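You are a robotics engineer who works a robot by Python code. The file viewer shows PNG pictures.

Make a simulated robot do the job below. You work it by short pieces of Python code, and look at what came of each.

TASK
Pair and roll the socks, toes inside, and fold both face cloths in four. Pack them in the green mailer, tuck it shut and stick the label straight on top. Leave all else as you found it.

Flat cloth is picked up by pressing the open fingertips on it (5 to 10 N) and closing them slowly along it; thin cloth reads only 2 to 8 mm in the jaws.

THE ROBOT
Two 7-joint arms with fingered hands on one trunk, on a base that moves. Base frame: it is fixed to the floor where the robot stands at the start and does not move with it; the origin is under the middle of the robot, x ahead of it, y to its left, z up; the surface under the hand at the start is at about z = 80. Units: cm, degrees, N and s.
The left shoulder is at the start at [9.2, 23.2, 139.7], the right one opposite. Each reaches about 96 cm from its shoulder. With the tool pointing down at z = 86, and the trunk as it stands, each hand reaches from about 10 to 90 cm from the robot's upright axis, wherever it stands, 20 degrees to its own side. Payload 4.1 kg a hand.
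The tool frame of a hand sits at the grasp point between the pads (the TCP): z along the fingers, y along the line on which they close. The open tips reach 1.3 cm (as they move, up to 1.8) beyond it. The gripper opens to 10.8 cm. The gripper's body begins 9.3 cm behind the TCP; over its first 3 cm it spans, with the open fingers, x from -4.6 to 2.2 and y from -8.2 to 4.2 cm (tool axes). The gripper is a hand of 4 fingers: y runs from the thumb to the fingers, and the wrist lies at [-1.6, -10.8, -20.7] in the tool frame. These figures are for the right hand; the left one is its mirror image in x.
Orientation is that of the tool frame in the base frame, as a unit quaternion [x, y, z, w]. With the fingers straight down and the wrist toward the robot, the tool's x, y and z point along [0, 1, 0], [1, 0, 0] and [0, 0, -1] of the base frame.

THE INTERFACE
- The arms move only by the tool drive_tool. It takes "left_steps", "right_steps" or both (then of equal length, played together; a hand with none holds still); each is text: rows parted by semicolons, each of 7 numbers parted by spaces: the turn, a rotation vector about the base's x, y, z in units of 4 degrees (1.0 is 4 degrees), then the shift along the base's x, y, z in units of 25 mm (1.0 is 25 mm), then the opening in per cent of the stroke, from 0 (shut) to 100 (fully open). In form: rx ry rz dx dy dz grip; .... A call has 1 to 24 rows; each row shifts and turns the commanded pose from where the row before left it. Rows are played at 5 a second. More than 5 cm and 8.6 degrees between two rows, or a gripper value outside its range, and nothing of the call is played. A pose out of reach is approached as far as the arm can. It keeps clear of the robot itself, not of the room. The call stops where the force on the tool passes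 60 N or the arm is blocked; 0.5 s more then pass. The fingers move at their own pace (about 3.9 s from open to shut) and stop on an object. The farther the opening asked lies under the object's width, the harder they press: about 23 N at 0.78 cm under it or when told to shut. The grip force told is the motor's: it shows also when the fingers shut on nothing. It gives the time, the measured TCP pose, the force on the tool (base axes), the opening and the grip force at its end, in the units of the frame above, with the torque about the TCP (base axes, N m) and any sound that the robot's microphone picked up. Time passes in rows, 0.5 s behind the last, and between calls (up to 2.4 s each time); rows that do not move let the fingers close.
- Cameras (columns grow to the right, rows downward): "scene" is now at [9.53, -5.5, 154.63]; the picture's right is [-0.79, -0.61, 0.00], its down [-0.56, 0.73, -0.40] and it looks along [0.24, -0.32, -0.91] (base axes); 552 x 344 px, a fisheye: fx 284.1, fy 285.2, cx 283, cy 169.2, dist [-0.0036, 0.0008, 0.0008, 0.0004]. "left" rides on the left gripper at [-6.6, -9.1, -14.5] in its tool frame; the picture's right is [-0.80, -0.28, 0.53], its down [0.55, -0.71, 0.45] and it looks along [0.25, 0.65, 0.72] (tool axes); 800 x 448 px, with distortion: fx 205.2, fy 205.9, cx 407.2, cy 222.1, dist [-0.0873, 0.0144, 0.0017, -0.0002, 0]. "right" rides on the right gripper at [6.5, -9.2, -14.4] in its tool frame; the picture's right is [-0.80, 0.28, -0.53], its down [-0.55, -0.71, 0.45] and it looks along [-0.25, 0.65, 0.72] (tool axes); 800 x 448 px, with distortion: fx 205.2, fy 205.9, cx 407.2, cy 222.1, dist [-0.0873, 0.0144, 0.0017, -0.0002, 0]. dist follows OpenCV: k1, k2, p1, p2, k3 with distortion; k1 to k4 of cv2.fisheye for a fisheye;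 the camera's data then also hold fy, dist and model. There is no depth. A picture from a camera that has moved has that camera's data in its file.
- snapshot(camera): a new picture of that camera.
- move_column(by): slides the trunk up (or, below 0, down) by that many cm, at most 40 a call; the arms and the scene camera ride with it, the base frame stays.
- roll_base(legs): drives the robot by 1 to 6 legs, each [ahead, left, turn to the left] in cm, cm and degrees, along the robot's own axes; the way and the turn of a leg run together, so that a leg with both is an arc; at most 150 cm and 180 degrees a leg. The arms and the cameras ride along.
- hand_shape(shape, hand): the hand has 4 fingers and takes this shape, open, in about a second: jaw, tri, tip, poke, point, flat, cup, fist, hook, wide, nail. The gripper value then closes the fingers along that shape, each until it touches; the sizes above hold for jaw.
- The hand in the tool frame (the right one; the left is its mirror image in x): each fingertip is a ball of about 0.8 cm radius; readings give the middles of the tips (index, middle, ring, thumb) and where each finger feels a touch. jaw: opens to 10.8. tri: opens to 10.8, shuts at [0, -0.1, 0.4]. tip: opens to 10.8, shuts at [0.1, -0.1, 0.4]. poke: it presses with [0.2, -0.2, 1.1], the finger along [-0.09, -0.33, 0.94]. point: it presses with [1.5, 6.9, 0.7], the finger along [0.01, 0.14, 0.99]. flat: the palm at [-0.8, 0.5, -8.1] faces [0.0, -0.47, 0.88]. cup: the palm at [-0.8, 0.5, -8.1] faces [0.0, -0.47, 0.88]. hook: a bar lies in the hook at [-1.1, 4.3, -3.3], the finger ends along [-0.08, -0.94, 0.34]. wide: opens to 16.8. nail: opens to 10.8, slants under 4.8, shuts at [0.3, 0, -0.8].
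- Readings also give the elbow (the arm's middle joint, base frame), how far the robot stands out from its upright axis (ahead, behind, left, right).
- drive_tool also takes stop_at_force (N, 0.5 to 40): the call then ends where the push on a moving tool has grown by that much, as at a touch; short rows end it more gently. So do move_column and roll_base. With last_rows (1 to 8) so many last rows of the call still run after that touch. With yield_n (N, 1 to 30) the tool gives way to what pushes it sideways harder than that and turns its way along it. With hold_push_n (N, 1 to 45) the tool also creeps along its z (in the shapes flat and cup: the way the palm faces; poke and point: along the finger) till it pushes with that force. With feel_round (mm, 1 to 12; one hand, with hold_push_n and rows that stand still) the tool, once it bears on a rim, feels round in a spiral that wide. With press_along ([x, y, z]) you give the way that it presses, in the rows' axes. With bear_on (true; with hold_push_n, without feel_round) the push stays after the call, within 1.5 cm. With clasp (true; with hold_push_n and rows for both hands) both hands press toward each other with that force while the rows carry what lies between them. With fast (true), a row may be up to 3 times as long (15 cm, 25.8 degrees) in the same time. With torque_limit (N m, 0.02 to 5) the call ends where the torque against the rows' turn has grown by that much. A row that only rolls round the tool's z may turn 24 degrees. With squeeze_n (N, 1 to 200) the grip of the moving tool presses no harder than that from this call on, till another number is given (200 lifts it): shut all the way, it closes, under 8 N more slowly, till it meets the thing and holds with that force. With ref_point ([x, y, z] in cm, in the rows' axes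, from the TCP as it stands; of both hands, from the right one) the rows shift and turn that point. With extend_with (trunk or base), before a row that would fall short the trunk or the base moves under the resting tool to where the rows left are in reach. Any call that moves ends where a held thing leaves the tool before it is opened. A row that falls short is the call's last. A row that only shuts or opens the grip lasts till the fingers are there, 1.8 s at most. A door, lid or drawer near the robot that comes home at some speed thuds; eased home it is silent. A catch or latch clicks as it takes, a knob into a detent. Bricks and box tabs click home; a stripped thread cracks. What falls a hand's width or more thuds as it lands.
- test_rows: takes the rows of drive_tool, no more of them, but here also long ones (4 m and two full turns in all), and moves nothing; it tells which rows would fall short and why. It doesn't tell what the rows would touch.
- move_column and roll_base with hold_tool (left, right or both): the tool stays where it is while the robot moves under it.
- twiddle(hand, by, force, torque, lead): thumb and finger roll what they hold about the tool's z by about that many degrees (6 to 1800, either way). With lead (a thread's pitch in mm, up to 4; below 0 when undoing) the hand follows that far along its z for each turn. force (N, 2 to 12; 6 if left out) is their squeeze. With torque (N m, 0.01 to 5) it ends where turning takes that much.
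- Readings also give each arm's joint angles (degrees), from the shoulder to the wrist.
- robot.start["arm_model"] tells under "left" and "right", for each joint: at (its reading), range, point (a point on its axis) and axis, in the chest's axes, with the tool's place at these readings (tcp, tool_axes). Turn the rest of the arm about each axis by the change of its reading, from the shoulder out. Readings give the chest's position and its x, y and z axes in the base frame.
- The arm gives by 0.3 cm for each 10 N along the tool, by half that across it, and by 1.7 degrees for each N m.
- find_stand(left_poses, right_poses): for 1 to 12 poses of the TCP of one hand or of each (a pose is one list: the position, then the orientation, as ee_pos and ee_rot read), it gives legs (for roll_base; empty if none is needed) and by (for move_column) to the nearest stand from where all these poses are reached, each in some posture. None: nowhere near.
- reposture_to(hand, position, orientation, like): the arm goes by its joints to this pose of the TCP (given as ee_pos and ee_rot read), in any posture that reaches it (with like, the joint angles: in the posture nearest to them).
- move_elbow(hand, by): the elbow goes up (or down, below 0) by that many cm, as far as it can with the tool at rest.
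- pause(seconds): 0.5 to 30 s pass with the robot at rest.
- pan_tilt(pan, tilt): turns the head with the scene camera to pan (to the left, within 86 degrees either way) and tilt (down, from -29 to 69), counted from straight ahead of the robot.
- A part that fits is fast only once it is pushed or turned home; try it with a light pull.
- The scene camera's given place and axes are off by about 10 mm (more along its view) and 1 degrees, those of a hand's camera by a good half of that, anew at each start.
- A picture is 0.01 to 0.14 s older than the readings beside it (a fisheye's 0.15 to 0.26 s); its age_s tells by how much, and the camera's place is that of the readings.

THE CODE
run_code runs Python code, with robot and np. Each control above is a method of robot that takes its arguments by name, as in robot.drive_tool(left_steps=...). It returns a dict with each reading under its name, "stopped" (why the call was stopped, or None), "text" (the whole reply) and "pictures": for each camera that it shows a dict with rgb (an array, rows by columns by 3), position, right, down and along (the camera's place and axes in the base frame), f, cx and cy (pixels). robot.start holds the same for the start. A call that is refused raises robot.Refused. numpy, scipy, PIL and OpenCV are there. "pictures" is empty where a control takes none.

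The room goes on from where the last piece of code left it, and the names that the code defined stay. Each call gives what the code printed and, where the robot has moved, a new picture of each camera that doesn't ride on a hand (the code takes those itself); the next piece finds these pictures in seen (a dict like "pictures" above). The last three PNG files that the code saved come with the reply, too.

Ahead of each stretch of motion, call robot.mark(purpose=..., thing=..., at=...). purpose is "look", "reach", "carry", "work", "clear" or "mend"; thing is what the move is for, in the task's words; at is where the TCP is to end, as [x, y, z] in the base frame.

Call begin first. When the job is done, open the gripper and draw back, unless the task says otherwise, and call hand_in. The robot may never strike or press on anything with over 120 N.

Request:
begin()

```text
The code runs in /workdir/runs/start0.
clock: 0.0
left_ee_pos: [64.84, -1.2, 102.03]
left_ee_rot: [0.707, 0.707, 0.0, 0.0]
left_wrist_force: [0.0, 0.0, 0.0]
left_torque: [0.0, 0.0, 0.0]
left_width: 10.75
left_grasp_force: 0.0
left_shape: jaw
left_fingertips: [[-0.85, 6.13, 0.46], [0.97, 6.17, 0.38], [2.8, 6.22, -0.08], [0.7, -6.1, 0.16]]
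left_joint angles: [97.7, 26.5, -109.4, 86.4, -121.3, 53.1, -80.4]
left_elbow: [47.2, 25.1, 144.6]
right_ee_pos: [32.74, -36.08, 96.83]
right_ee_rot: [0.706, 0.708, -0.001, -0.001]
right_wrist_force: [0.0, 0.0, 0.0]
right_torque: [0.0, 0.0, 0.0]
right_width: 10.78
right_grasp_force: 0.1
right_shape: jaw
right_fingertips: [[0.88, 6.13, 0.37], [-1.05, 6.23, 0.44], [-2.82, 6.18, 0.0], [-0.73, -6.06, 0.19]]
right_joint angles: [50.5, 93.8, -126.9, 140.3, -31.4, -54.0, 122.7]
right_elbow: [16.2, -61.3, 140.7]
trunk travel left (down, up): [-88.0, 6.0]
robot x, y, heading: [0.21, -0.18, 0.3]
stands out: [73.0, 29.0, 32.0, 70.0]
chest position: [0.48, -0.26, 137.32]
chest axes: [[1.0, 0.0, -0.0035], [0.0, 1.0, 0.0019], [0.0035, -0.0019, 1.0]]
head pan, tilt: [-52.5, 66.0]
at 0 s; pictures: scene
```

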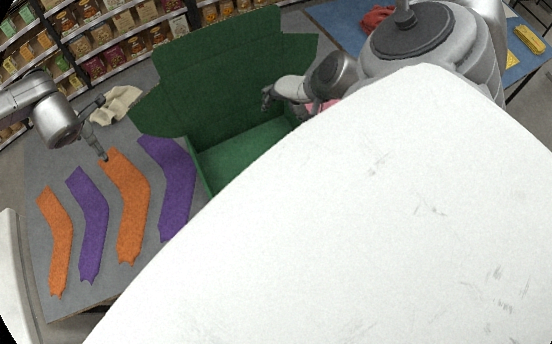

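```python
import numpy as np, cv2
from PIL import Image
print({k:(v if k!='pictures' else None) for k,v in robot.start.items()})
def save(p,name,scale=2):
    im=Image.fromarray(p['rgb']); im=im.resize((im.width*scale,im.height*scale),Image.LANCZOS); im.save(name)
S={}
for c in ['scene','left','right']:
    r=robot.snapshot(camera=c)
    S[c]=r['pictures'][c]
    print(c,{k:v for k,v in S[c].items() if k!='rgb'})
    save(S[c],f'{c}.png',2)
print([m for m in dir(robot) if not m.startswith('_')])
```

```text
{'stopped': None, 'text': 'clock: 0.0\nleft_ee_pos: [64.84, -1.2, 102.03]\nleft_ee_rot: [0.707, 0.707, 0.0, 0.0]\nleft_wrist_force: [0.0, 0.0, 0.0]\nleft_torque: [0.0, 0.0, 0.0]\nleft_width: 10.75\nleft_grasp_force: 0.0\nleft_shape: jaw\nleft_fingertips: [[-0.85, 6.13, 0.46], [0.97, 6.17, 0.38], [2.8, 6.22, -0.08], [0.7, -6.1, 0.16]]\nleft_joint angles: [97.7, 26.5, -109.4, 86.4, -121.3, 53.1, -80.4]\nleft_elbow: [47.2, 25.1, 144.6]\nright_ee_pos: [32.74, -36.08, 96.83]\nright_ee_rot: [0.706, 0.708, -0.001, -0.001]\nright_wrist_force: [0.0, 0.0, 0.0]\nright_torque: [0.0, 0.0, 0.0]\nright_width: 10.78\nright_grasp_force: 0.1\nright_shape: jaw\nright_fingertips: [[0.88, 6.13, 0.37], [-1.05, 6.23, 0.44], [-2.82, 6.18, 0.0], [-0.73, -6.06, 0.19]]\nright_joint angles: [50.5, 93.8, -126.9, 140.3, -31.4, -54.0, 122.7]\nright_elbow: [16.2, -61.3, 140.7]\ntrunk travel left (down, up): [-88.0, 6.0]\nrobot x, y, heading: [0.21, -0.18, 0.3]\nstands out: [73.0, 29.0, 32.0, 70.0]\nchest position: [0.48, -0.26, 137.32]\nchest axes: [[1.0, 0.0, -0.0035], [0.0, 1.0, 0.0019], [0.0035, -0.0019, 1.0]]\nhead pan, tilt: [-52.5, 66.0]', 'clock': 0.0, 'left_ee_pos': [64.84, -1.2, 102.03], 'left_ee_rot': [0.707, 0.707, 0.0, 0.0], 'left_wrist_force': [0.0, 0.0, 0.0], 'left_torque': [0.0, 0.0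, 0.0], 'left_width': 10.75, 'left_grasp_force': 0.0, 'left_shape': 'jaw', 'left_fingertips': [[-0.85, 6.13, 0.46], [0.97, 6.17, 0.38], [2.8, 6.22, -0.08], [0.7, -6.1, 0.16]], 'left_joint angles': [97.7, 26.5, -109.4, 86.4, -121.3, 53.1, -80.4], 'left_elbow': [47.2, 25.1, 144.6], 'right_ee_pos': [32.74, -36.08, 96.83], 'right_ee_rot': [0.706, 0.708, -0.001, -0.001], 'right_wrist_force': [0.0, 0.0, 0.0], 'right_torque': [0.0, 0.0, 0.0], 'right_width': 10.78, 'right_grasp_force': 0.1, 'right_shape': 'jaw', 'right_fingertips': [[0.88, 6.13, 0.37], [-1.05, 6.23, 0.44], [-2.82, 6.18, 0.0], [-0.73, -6.06, 0.19]], 'right_joint angles': [50.5, 93.8, -126.9, 140.3, -31.4, -54.0, 122.7], 'right_elbow': [16.2, -61.3, 140.7], 'trunk travel left (down, up)': [-88.0, 6.0], 'robot x, y, heading': [0.21, -0.18, 0.3], 'stands out': [73.0, 29.0, 32.0, 70.0], 'chest position': [0.48, -0.26, 137.32], 'chest axes': [[1.0, 0.0, -0.0035], [0.0, 1.0, 0.0019], [0.0035, -0.0019, 1.0]], 'head pan, tilt': [-52.5, 66.0], 'pictures': None, 'arm_model': {'left': {'at': [97.72, 26.52, -109.4, 86.44, -121.26, 53.08, -80.35], 'range': [[-66.0, 170.0], [-23.0, 147.0], [-147.0, 147.0], [2.0, 144.0], [-164.0, 164.0], [-115.0, 115.0], [-172.0, 172.0]], 'point': [[6.52, 16.82, 0.02], [8.67, 23.46, 2.37], [19.89, 24.79, 4.42], [46.71, 25.38, 7.39], [52.48, 17.55, 2.19], [53.17, 0.88, -14.18], [56.51, 0.87, -18.55]], 'axis': [[0.001, -0.9559, -0.2937], [-0.1377, -0.2911, 0.9467], [-0.9772, -0.116, -0.1778], [0.0762, 0.59, -0.8038], [-0.2584, 0.7903, 0.5556], [0.7836, -0.1648, 0.599], [-0.6069, 0.0029, 0.7948]], 'slides': [False, False, False, False, False, False, False], 'tcp': [64.12, -0.81, -34.8], 'tool_axes': [[-0.0004, 1.0, -0.004], [1.0, 0.0005, 0.0063], [0.0063, -0.004, -1.0]]}, 'right': {'at': [50.55, 93.83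, -126.87, 140.27, -31.43, -54.04, 122.66], 'range': [[-66.0, 170.0], [-23.0, 147.0], [-147.0, 147.0], [2.0, 144.0], [-164.0, 164.0], [-115.0, 115.0], [-172.0, 172.0]], 'point': [[6.52, -16.31, 0.08], [8.2, -23.43, 0.86], [10.24, -34.6, 2.58], [15.71, -61.01, 3.54], [16.67, -56.07, -6.27], [21.16, -37.29, -19.44], [24.49, -37.3, -23.82]], 'axis': [[-0.001, -0.9548, 0.2973], [-0.6329, -0.2296, -0.7394], [0.1778, -0.9726, 0.1498], [0.9584, 0.2057, 0.1977], [0.0058, 0.6788, -0.7343], [0.669, 0.5431, 0.5073], [0.605, -0.0015, -0.7962]], 'slides': [False, False, False, False, False, False, False], 'tcp': [32.06, -35.72, -40.1], 'tool_axes': [[-0.0024, 1.0, -0.0037], [1.0, 0.0024, 0.004], [0.004, -0.0037, -1.0]]}}}
scene {'position': array([  9.53,  -5.5 , 154.63]), 'right': array([-0.7938, -0.6082,  0.0016]), 'down': array([-0.557 ,  0.7259, -0.4036]), 'along': array([ 0.2443, -0.3213, -0.9149]), 'f': 284.1, 'cx': 283.0, 'cy': 169.2, 'fy': 285.2, 'dist': array([-0.0036,  0.0008,  0.0008,  0.0004]), 'model': 'fisheye', 'age_s': 0.21}
left {'position': array([ 55.68,  -7.75, 116.45]), 'right': array([-0.2826, -0.7982, -0.5321]), 'down': array([-0.7073,  0.5481, -0.4466]), 'along': array([ 0.648 ,  0.2501, -0.7193]), 'f': 205.2, 'cx': 407.2, 'cy': 222.1, 'fy': 205.9, 'dist': array([-0.0873,  0.0144,  0.0017, -0.0002,  0.    ]), 'model': 'radial', 'age_s': 0.024}
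right {'position': array([ 23.62, -29.57, 111.29]), 'right': array([ 0.2876, -0.797 ,  0.531 ]), 'down': array([-0.7054, -0.5513, -0.4455]), 'along': array([ 0.6479, -0.2464, -0.7208]), 'f': 205.2, 'cx': 407.2, 'cy': 222.1, 'fy': 205.9, 'dist': array([-0.0873,  0.0144,  0.0017, -0.0002,  0.    ]), 'model': 'radial', 'age_s': 0.041}
['Refused', 'start']
at 0 s; pictures: scene.png, left.png, right.png
```

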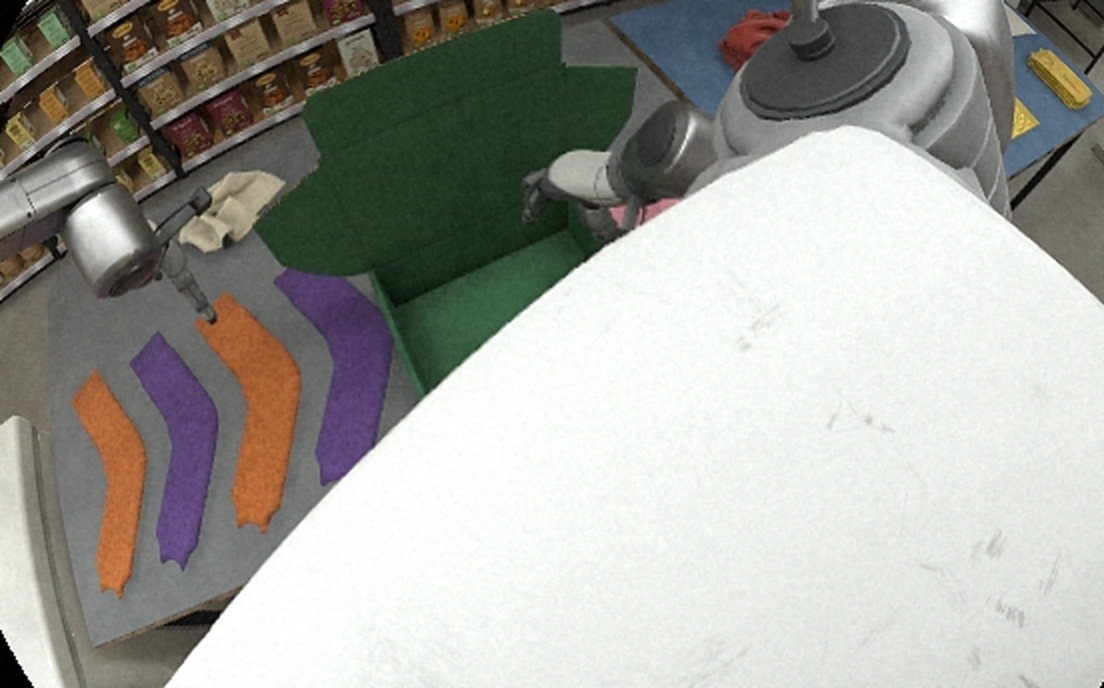

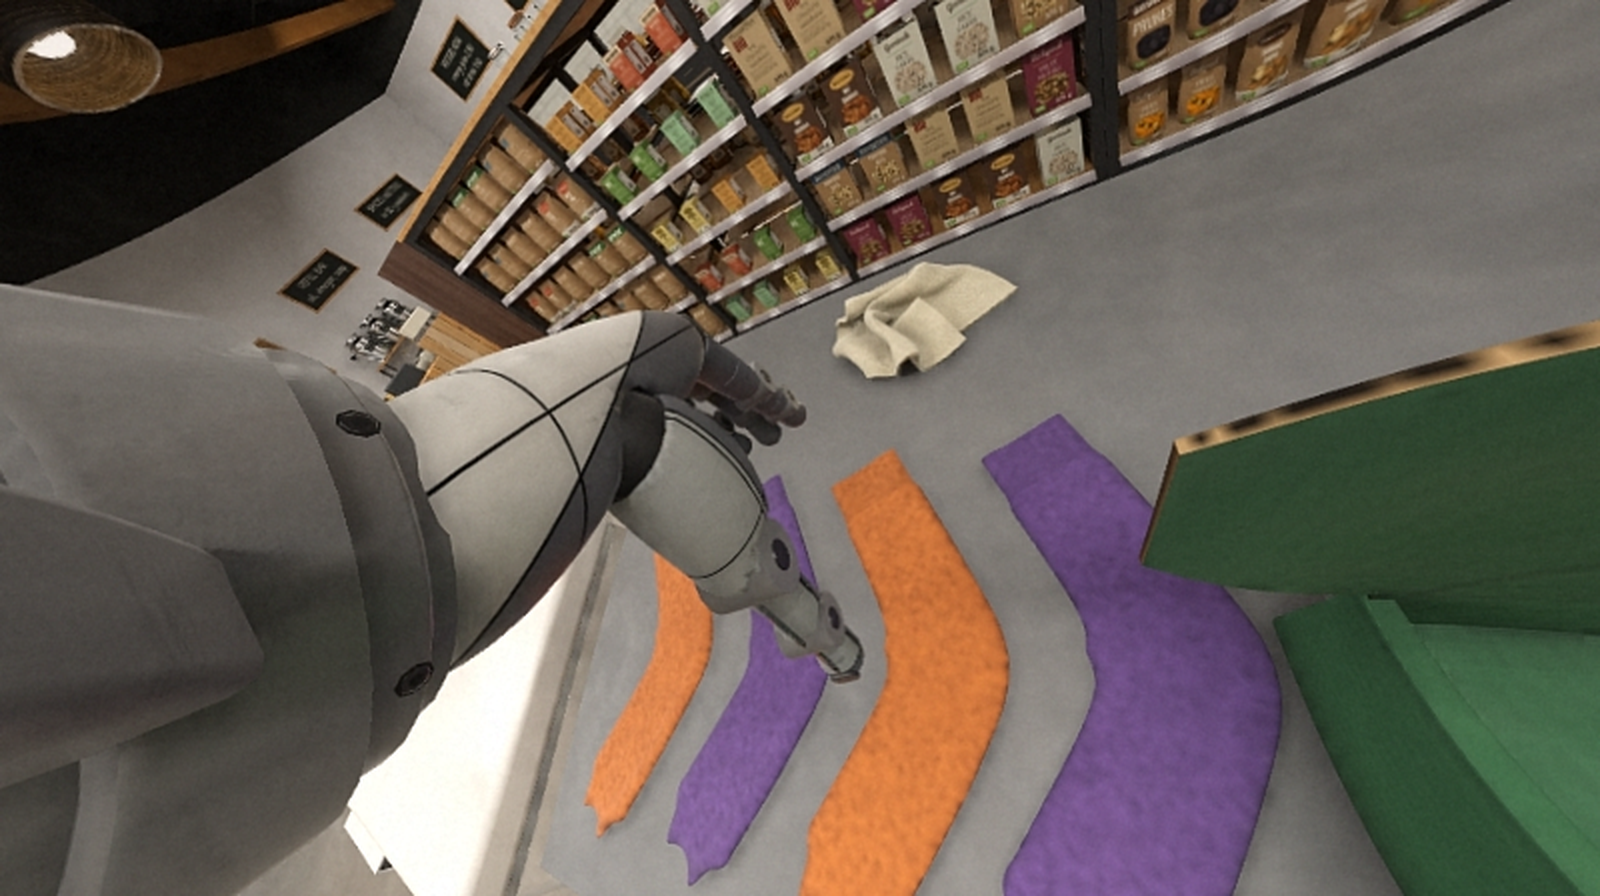

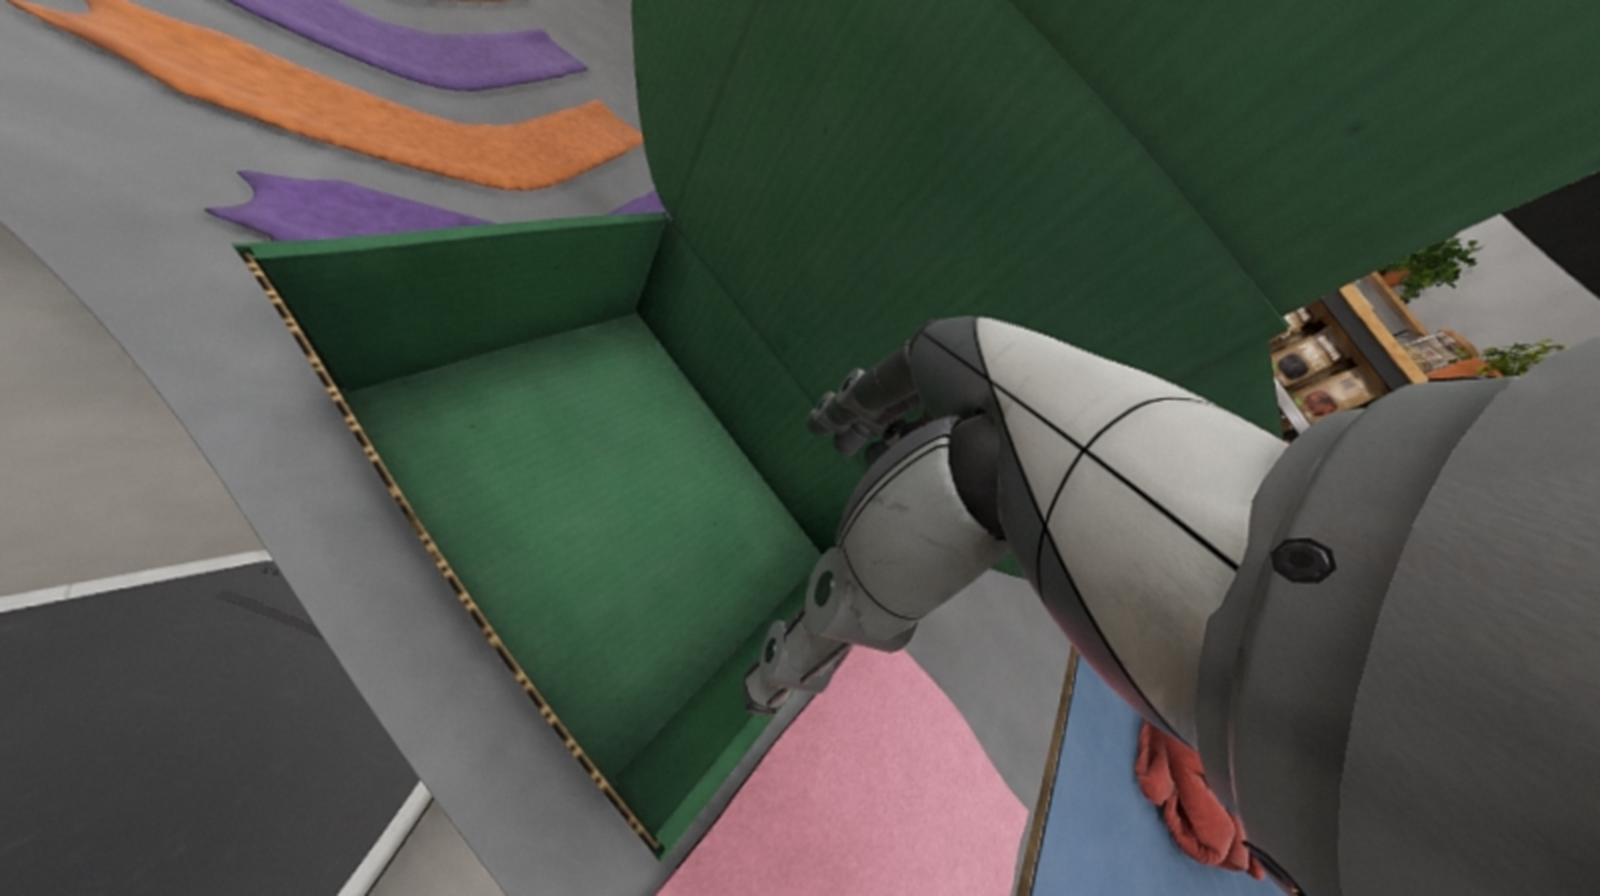

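```python
def unproj(p,u,v):
    K=np.array([[p['f'],0,p['cx']],[0,p.get('fy',p['f']),p['cy']],[0,0,1.]])
    pts=np.array([[[u,v]]],float)
    if p.get('model')=='fisheye':
        xn=(u-p['cx'])/p['f']; yn=(v-p['cy'])/p['fy']; rd=np.hypot(xn,yn); k=p['dist']; th=rd
        for _ in range(20):
            th=rd/(1+k[0]*th**2+k[1]*th**4+k[2]*th**6+k[3]*th**8)
        s=np.sin(th)/max(rd,1e-9)
        d=np.array([xn*s,yn*s,np.cos(th)])
    else:
        q=cv2.undistortPointsIter(pts,K,np.array(p['dist']),None,None,(cv2.TERM_CRITERIA_COUNT,100,1e-9))[0,0]
        d=np.array([q[0],q[1],1.])
    d=d[0]*np.array(p['right'])+d[1]*np.array(p['down'])+d[2]*np.array(p['along'])
    return d/np.linalg.norm(d)
def onz(p,u,v,z=80.):
    d=unproj(p,u,v); o=np.array(p['position']); return o+d*(z-o[2])/d[2]
def proj(p,P):
    P=np.atleast_2d(np.array(P,float))-np.array(p['position'])
    x=P@np.array(p['right']); y=P@np.array(p['down']); z=P@np.array(p['along']); k=p['dist']
    if p.get('model')=='fisheye':
        r=np.hypot(x,y); th=np.arctan2(r,z); td=th*(1+k[0]*th**2+k[1]*th**4+k[2]*th**6+k[3]*th**8)
        u=p['cx']+p['f']*td*x/np.maximum(r,1e-9); v=p['cy']+p['fy']*td*y/np.maximum(r,1e-9)
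    else:
        zz=np.maximum(z,1e-3); a=x/zz; b=y/zz; r2=a*a+b*b; rad=1+k[0]*r2+k[1]*r2**2+k[4]*r2**3
        u=p['cx']+p['f']*(a*rad+2*k[2]*a*b+k[3]*(r2+2*a*a)); v=p['cy']+p['fy']*(b*rad+k[2]*(r2+2*b*b)+2*k[3]*a*b)
        bad=(z<1e-3)|(r2>9); u=np.where(bad,-1e4,u); v=np.where(bad,-1e4,v)
    return np.stack([u,v],-1)
def ortho(p,x0,x1,y0,y1,z=80.,s=10,name=None,grid=5):
    # top view: up=+x, left=+y
    xs=np.arange(x1,x0,-1/s); ys=np.arange(y1,y0,-1/s)
    X,Y=np.meshgrid(xs,ys,indexing='ij')
    uv=proj(p,np.stack([X.ravel(),Y.ravel(),np.full(X.size,z)],-1)).reshape(X.shape+(2,)).astype(np.float32)
    im=cv2.remap(p['rgb'],uv[...,0],uv[...,1],cv2.INTER_CUBIC)
    if name:
        o=im.copy()
        if grid:
            ov=o.copy()
            for gx in np.arange(np.ceil(x0/grid)*grid,x1,grid):
                r=int(round((x1-gx)*s)); cv2.line(ov,(0,r),(o.shape[1],r),(255,255,255),1)
            for gy in np.arange(np.ceil(y0/grid)*grid,y1,grid):
                c=int(round((y1-gy)*s)); cv2.line(ov,(c,0),(c,o.shape[0]),(255,255,255),1)
            o=cv2.addWeighted(o,0.75,ov,0.25,0)
            for gx in np.arange(np.ceil(x0/grid)*grid,x1,grid):
                r=int(round((x1-gx)*s)); cv2.putText(o,'%g'%gx,(2,r-2),cv2.FONT_HERSHEY_SIMPLEX,0.4,(255,255,0),1)
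            for gy in np.arange(np.ceil(y0/grid)*grid,y1,grid):
                c=int(round((y1-gy)*s)); cv2.putText(o,'%g'%gy,(c+2,12),cv2.FONT_HERSHEY_SIMPLEX,0.4,(0,255,255),1)
        Image.fromarray(o).save(name)
    return im
def snap(c):
    return robot.snapshot(camera=c)['pictures'][c]
robot.mark(purpose='look',thing='the table with socks, cloths and mailer',at=[64.84,-1.2,102.03])
r=robot.pan_tilt(pan=0,tilt=55)
print(r['text'])
p=snap('scene'); S['s1']=p
save(p,'scene.png',3)
ortho(p,10,120,-80,70,name='o.png',s=8,grid=10)
```

```text
clock: 1.6
left_ee_pos: [64.84, -1.15, 102.04]
left_ee_rot: [0.707, 0.707, -0.001, -0.001]
left_wrist_force: [-0.2, -0.1, -0.1]
left_torque: [-0.01, -0.07, 0.01]
left_width: 10.75
left_grasp_force: 0.0
left_shape: jaw
left_fingertips: [[-0.85, 6.13, 0.46], [0.97, 6.17, 0.38], [2.8, 6.22, -0.08], [0.7, -6.1, 0.16]]
left_joint angles: [97.7, 26.5, -109.4, 86.4, -121.1, 53.1, -80.5]
left_elbow: [47.2, 25.1, 144.6]
right_ee_pos: [32.77, -36.08, 96.84]
right_ee_rot: [0.706, 0.708, -0.001, -0.002]
right_wrist_force: [-1.3, 0.6, -1.6]
right_torque: [-0.02, -0.24, -0.15]
right_width: 10.78
right_grasp_force: 0.0
right_shape: jaw
right_fingertips: [[0.88, 6.13, 0.37], [-1.05, 6.23, 0.44], [-2.82, 6.18, 0.0], [-0.73, -6.06, 0.19]]
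right_joint angles: [50.6, 93.9, -126.8, 140.3, -31.3, -53.9, 122.6]
right_elbow: [16.2, -61.3, 140.7]
trunk travel left (down, up): [-88.0, 6.0]
robot x, y, heading: [0.21, -0.18, 0.3]
stands out: [73.0, 29.0, 32.0, 70.0]
chest position: [0.48, -0.26, 137.32]
chest axes: [[1.0, 0.0, -0.0035], [0.0, 1.0, 0.0019], [0.0035, -0.0019, 1.0]]
head pan, tilt: [0.0, 55.0]
at 2 s; pictures: scene, scene.png, o.png
```

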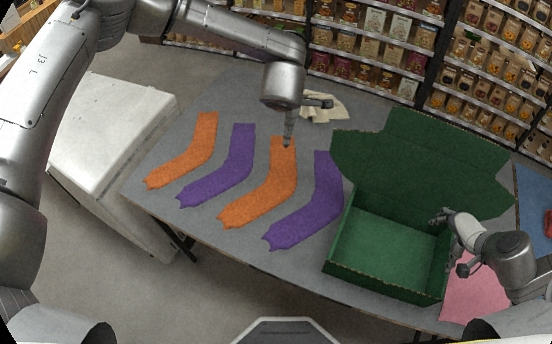

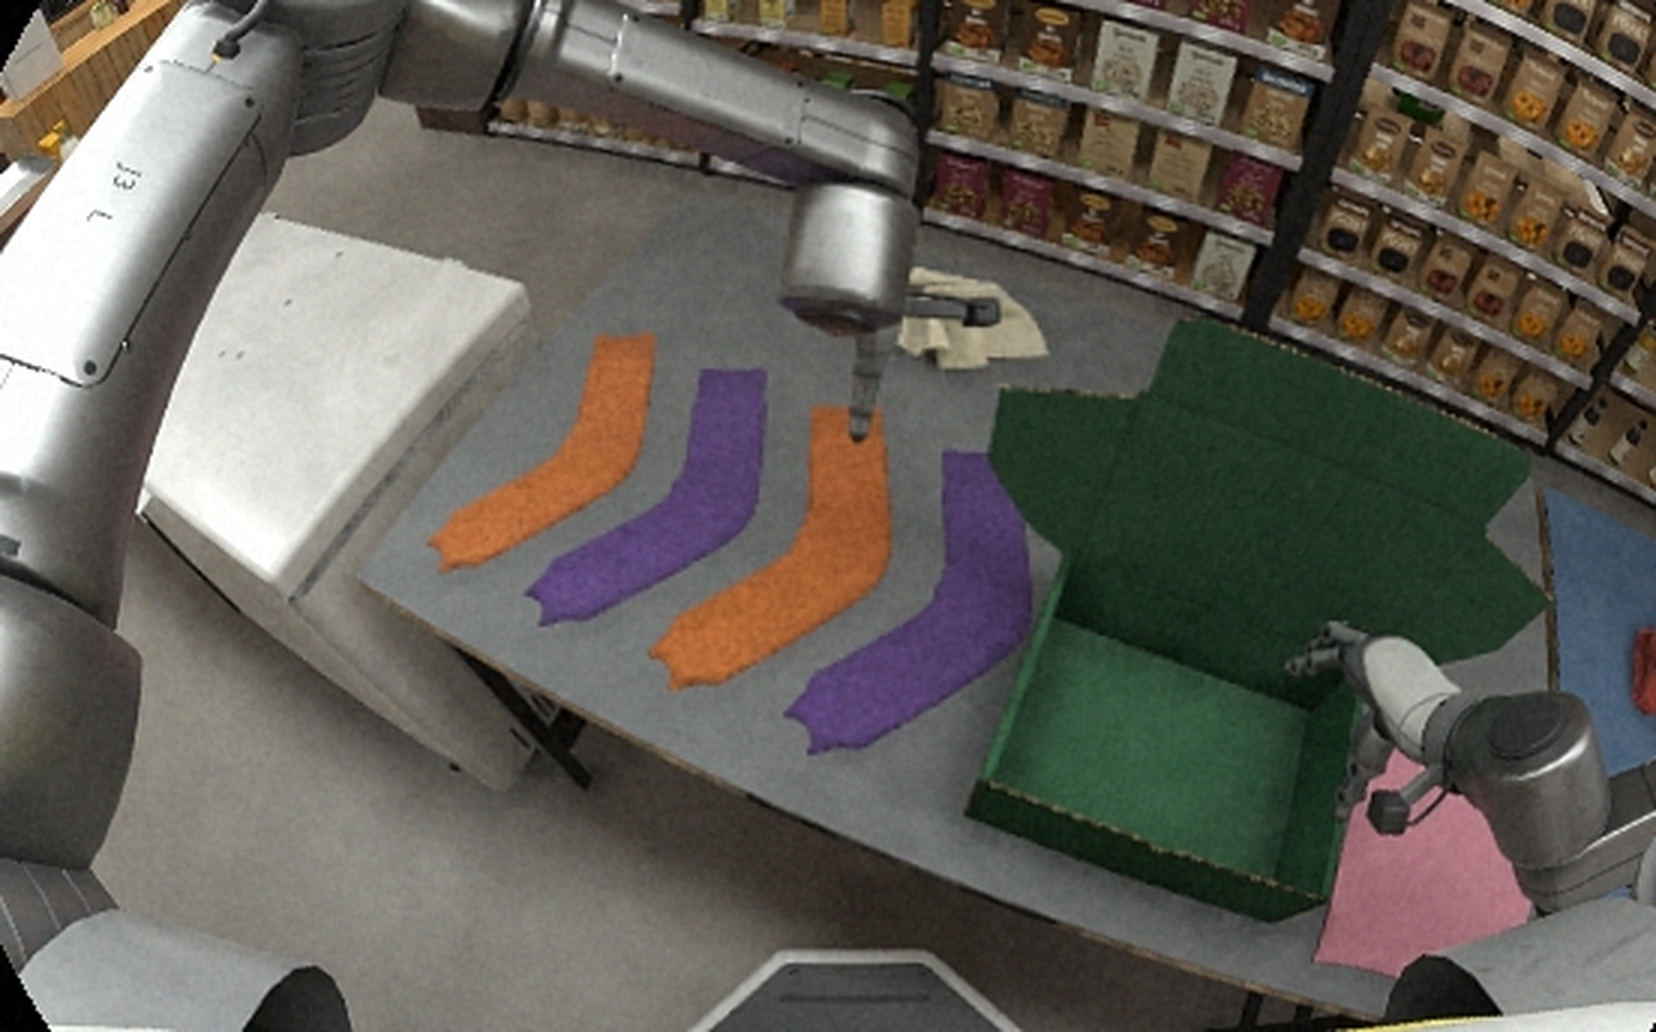

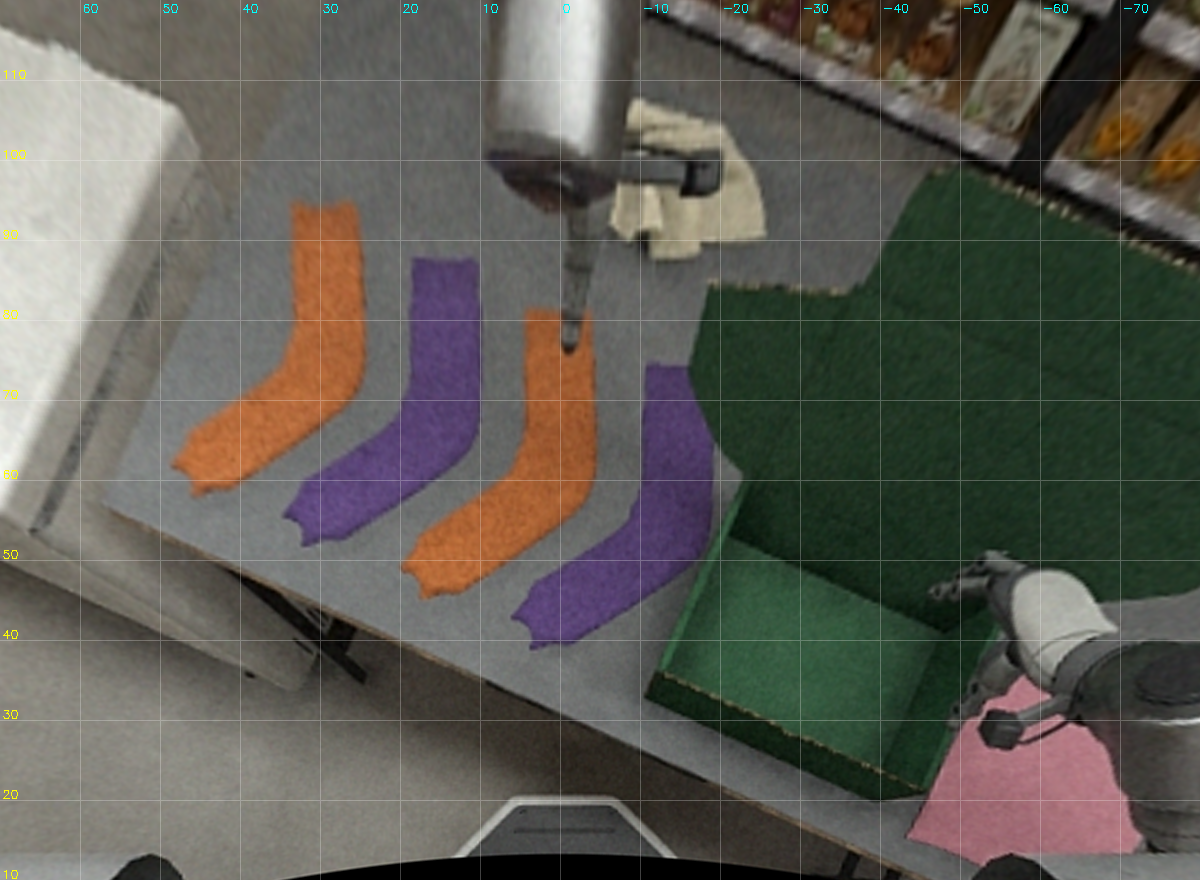

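```python
r=robot.pan_tilt(pan=-50,tilt=42)
p=snap('scene'); S['s2']=p
save(p,'scene.png',3)
ortho(S['right'],-10,70,-110,10,name='o.png',s=10,grid=10)
```

```text
at 3 s; pictures: scene, scene.png, o.png
```

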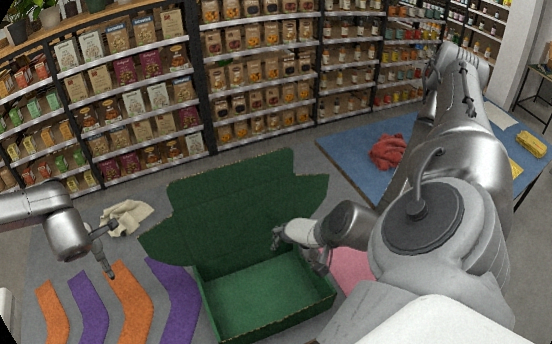

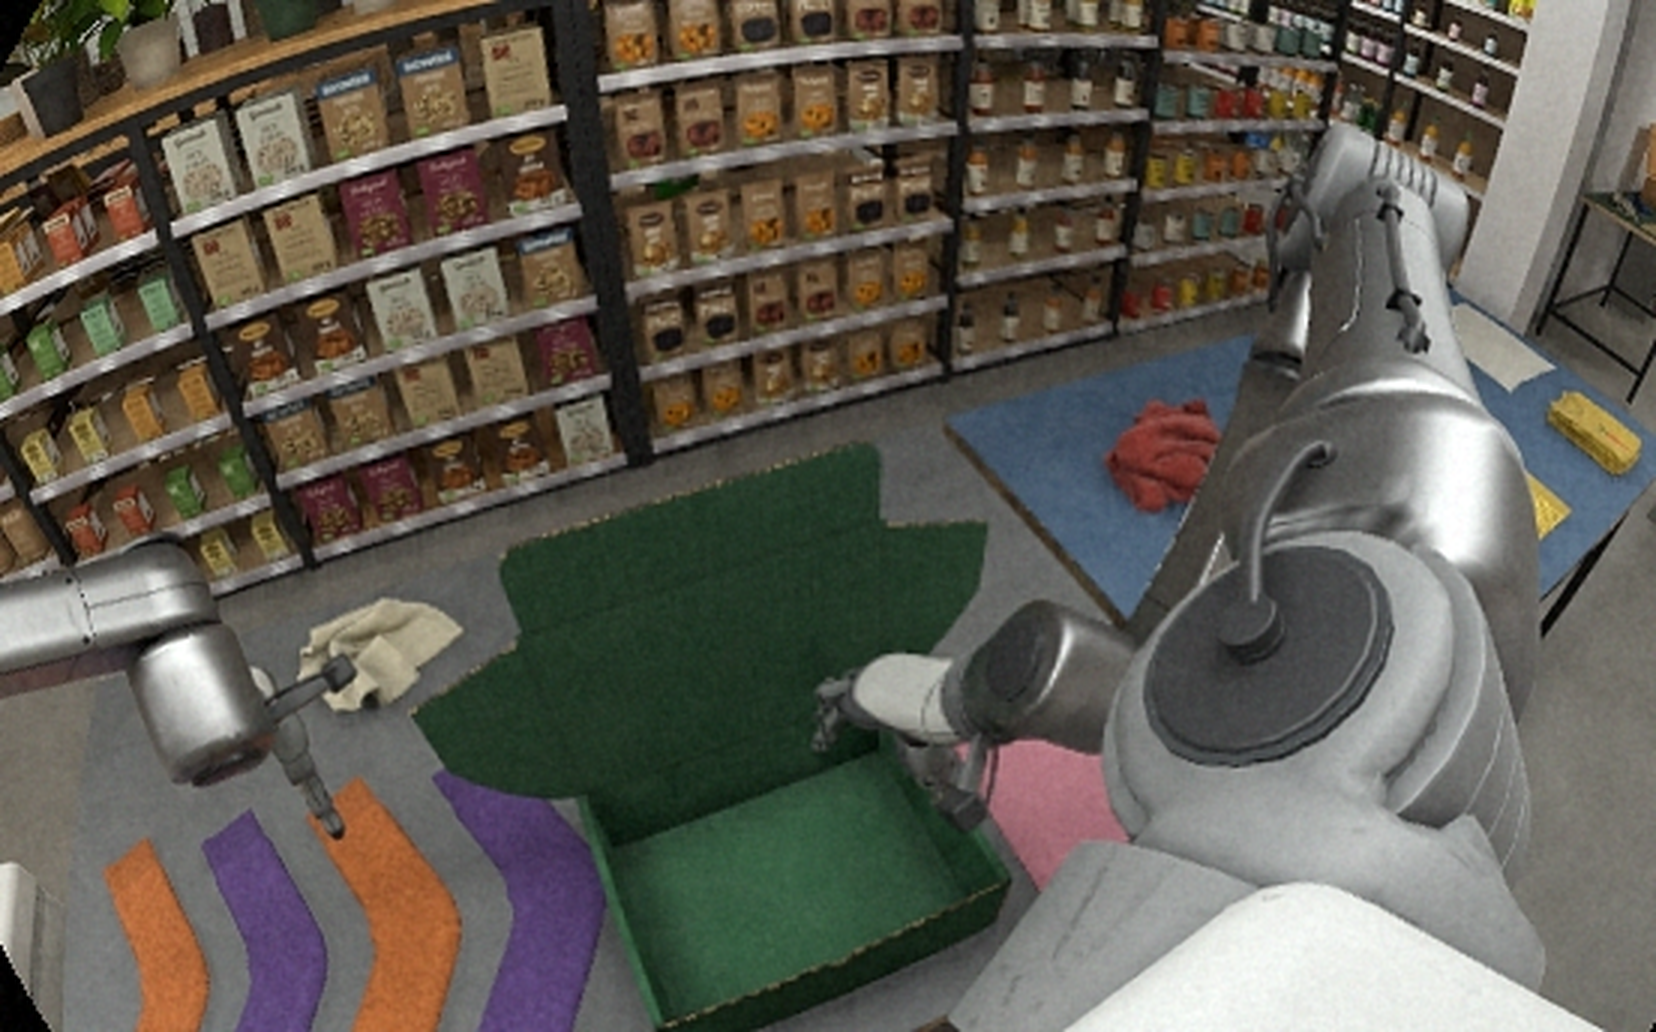

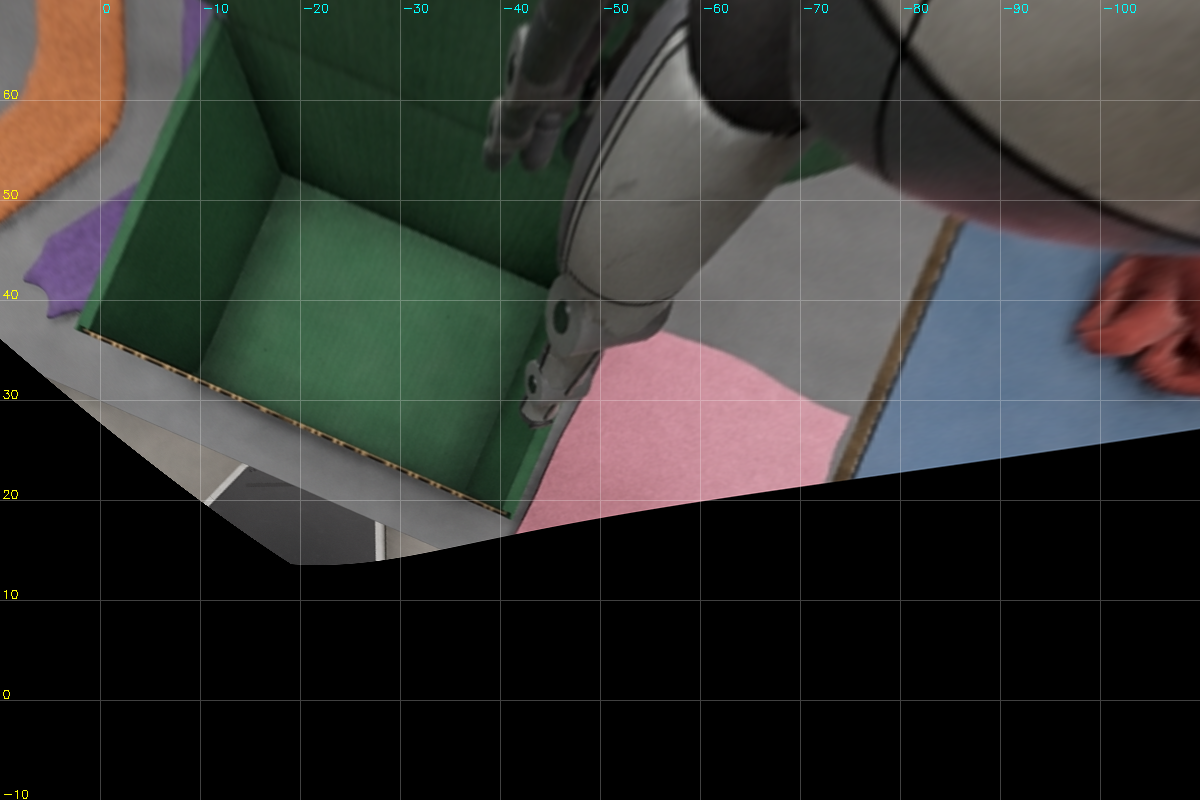

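```python
import time
p=S['s1']
# table front edge
for (u,v) in [(362/3,580/3),(750/3,793/3),(1330/3,998/3)]:
    print(onz(p,u,v))
p=S['right']
for (u,v) in [(0,112),(270/2,552/2),(420/2,780/2),(505/2,893/2)]:
    print('r',onz(p,u,v))
ortho(S['s2'],-70,100,-200,-40,name='o.png',s=6,grid=10)
Image.fromarray(S['s2']['rgb'][60:220,400:552]).resize((912,960),Image.LANCZOS).save('a.png')
Image.fromarray(S['scene']['rgb'][0:110,440:552]).resize((896,880),Image.LANCZOS).save('b.png')
```

```text
[56.4749783  55.97639292 80.        ]
[34.8797732   8.89062211 80.        ]
[ 11.26328834 -44.73012114  80.        ]
r [32.30892635  5.49369447 80.        ]
r [ 23.7060123  -14.48362393  80.        ]
r [ 17.9243547  -27.50676762  80.        ]
r [ 15.13308366 -34.00523066  80.        ]
at 3 s; pictures: o.png, a.png, b.png
```

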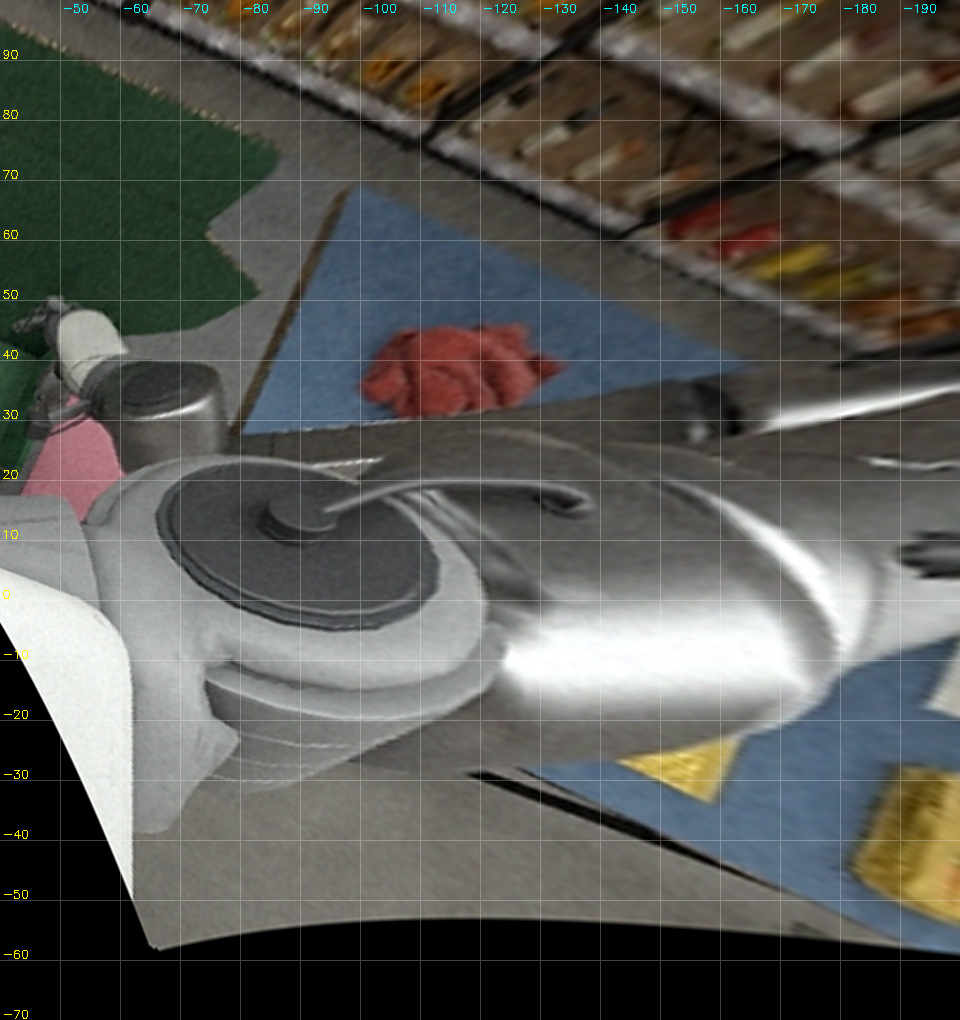

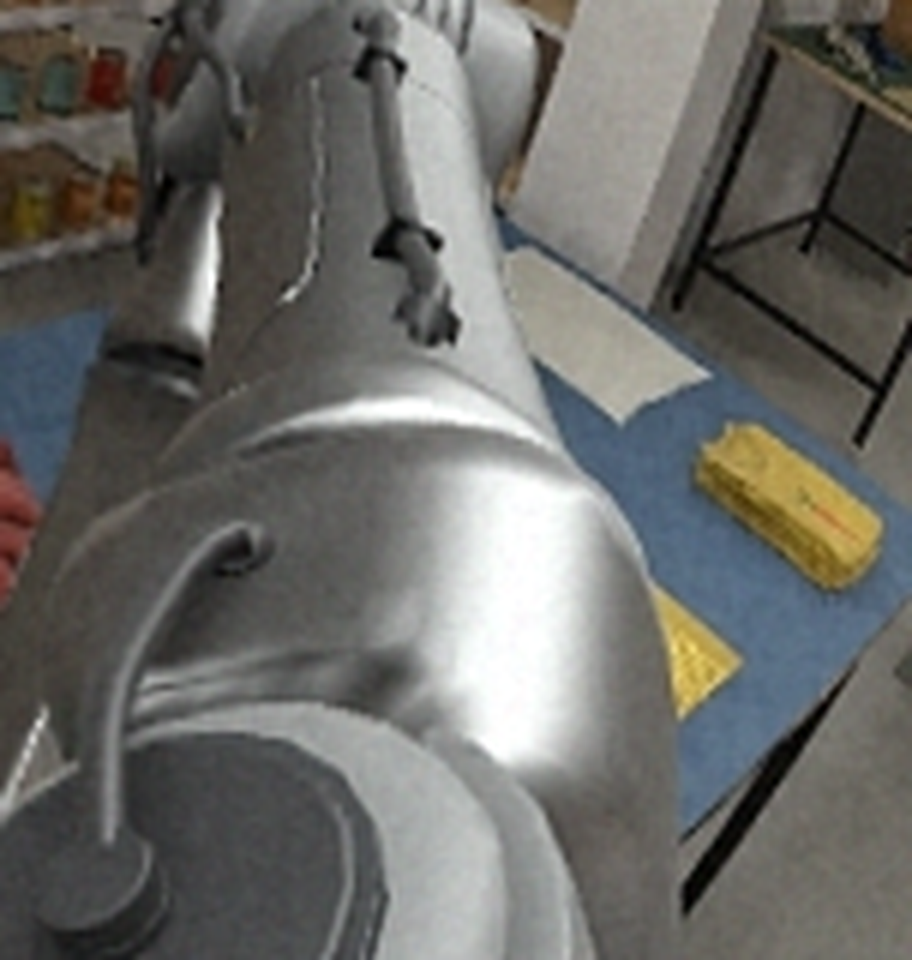

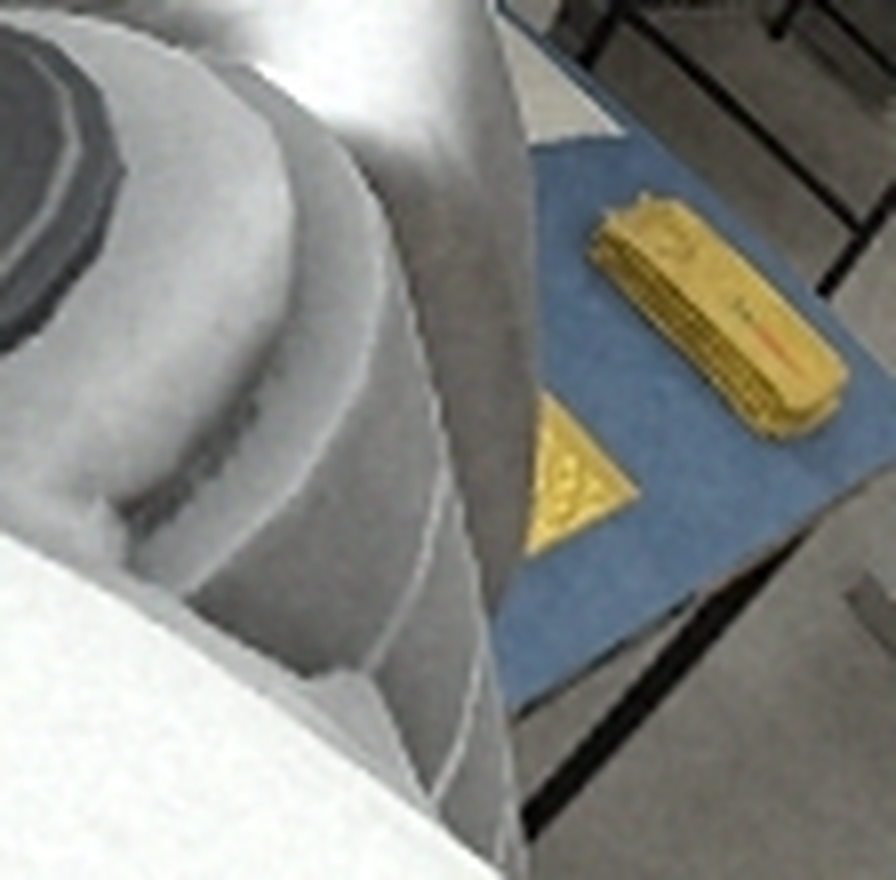

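```python
lib=r'''
import numpy as np, cv2, time
from PIL import Image
from scipy.spatial.transform import Rotation as Rot, Slerp
A=np.radians(-23.7)
RT=np.array([[np.cos(A),-np.sin(A),0],[np.sin(A),np.cos(A),0],[0,0,1.]])  # T->base
def B(p): return RT@np.array(p,float)
def T(p): return RT.T@np.array(p,float)
def onT(p,u,v,z=80.): return T(onz(p,u,v,z))
def projT(p,P): return proj(p,np.atleast_2d(np.array(P,float))@RT.T)
def orthoT(p,x0,x1,y0,y1,z=80.,s=10,name=None,grid=5,marks=None,gamma=1.0):
    q=dict(p)
    for k in ['position','right','down','along']: q[k]=T(p[k])
    if gamma!=1.0: q['rgb']=(255*(p['rgb']/255.)**gamma).astype(np.uint8)
    im=ortho(q,x0,x1,y0,y1,z,s,name,grid)
    if name and marks is not None:
        o=np.array(Image.open(name))
        for m in marks: cv2.circle(o,(int(round((y1-m[1])*s)),int(round((x1-m[0])*s))),3,(255,0,0),-1)
        Image.fromarray(o).save(name)
    return im
def tri(obs):
    M=np.zeros((3,3)); b=np.zeros(3); L=[]
    for p,u,v in obs:
        d=unproj(p,u,v); o=np.array(p['position']); Q=np.eye(3)-np.outer(d,d); M+=Q; b+=Q@o; L.append((Q,o))
    x=np.linalg.solve(M,b)
    return T(x),[round(float(np.linalg.norm(Q@(x-o))),2) for Q,o in L]
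def crop(p,x0,y0,x1,y1,name,sc=4,gamma=1.0,ticks=True):
    im=p['rgb'][y0:y1,x0:x1]
    if gamma!=1.0: im=(255*(im/255.)**gamma).astype(np.uint8)
    im=cv2.resize(im,None,fx=sc,fy=sc,interpolation=cv2.INTER_CUBIC)
    if ticks:
        st=20 if sc>=3 else 50
        for x in range((x0//st+1)*st,x1,st):
            c=int((x-x0+0.5)*sc); cv2.line(im,(c,0),(c,8),(255,255,0),1); cv2.putText(im,str(x),(c-12,20),cv2.FONT_HERSHEY_SIMPLEX,0.4,(255,255,0),1)
        for y in range((y0//st+1)*st,y1,st):
            c=int((y-y0+0.5)*sc); cv2.line(im,(0,c),(8,c),(255,255,0),1); cv2.putText(im,str(y),(10,c+4),cv2.FONT_HERSHEY_SIMPLEX,0.4,(255,255,0),1)
    Image.fromarray(im).save(name)
AM=robot.start['arm_model']
def fk(hand,q,pts=False):
    m=AM[hand]; R=np.eye(3); t=np.zeros(3); P=[]; AX=[]
    for i in range(7):
        a=np.array(m['axis'][i]); a=a/np.linalg.norm(a); p=np.array(m['point'][i])
        P.append(R@p+t); AX.append(R@a)
        Ri=Rot.from_rotvec(a*np.radians(q[i]-m['at'][i])).as_matrix()
        t=t+R@(p-Ri@p); R=R@Ri
    pos=R@np.array(m['tcp'])+t; Rt=R@np.array(m['tool_axes']).T
    return (pos,Rt,np.array(P),np.array(AX)) if pts else (pos,Rt)
'''
open('lib1.py','w').write(lib); exec(lib)
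np.set_printoptions(precision=2,suppress=True,linewidth=150)
p=S['s1']
print('cabinet bottom',onT(p,510/3,790/3,0))
for z in (80,85): print('cab top',z,onT(p,292/3,600/3,z),onT(p,145/3,497/3,z),onT(p,525/3,290/3,z))
print('leg foot',onT(p,588/3,785/3,0))
print('base front',onT(p,780/3,952/3,25),onT(p,920/3,952/3,25))
orthoT(S['s1'],20,110,-55,85,name='o.png',s=9,grid=5)
orthoT(S['left'],25,110,0,80,name='a.png',s=12,grid=5)
crop(S['left'],280,180,660,448,'b.png',sc=4)
```

```text
cabinet bottom [23.69 83.    0.  ]
cab top 80 [22.56 81.46 80.  ] [ 21.77 120.95  80.  ] [77.18 84.88 80.  ]
cab top 85 [21.9  76.45 85.  ] [ 21.17 113.34  85.  ] [72.94 79.64 85.  ]
leg foot [32.29 69.11  0.  ]
base front [18.83 19.36 25.  ] [27.13  0.39 25.  ]
at 3 s; pictures: o.png, a.png, b.png
```

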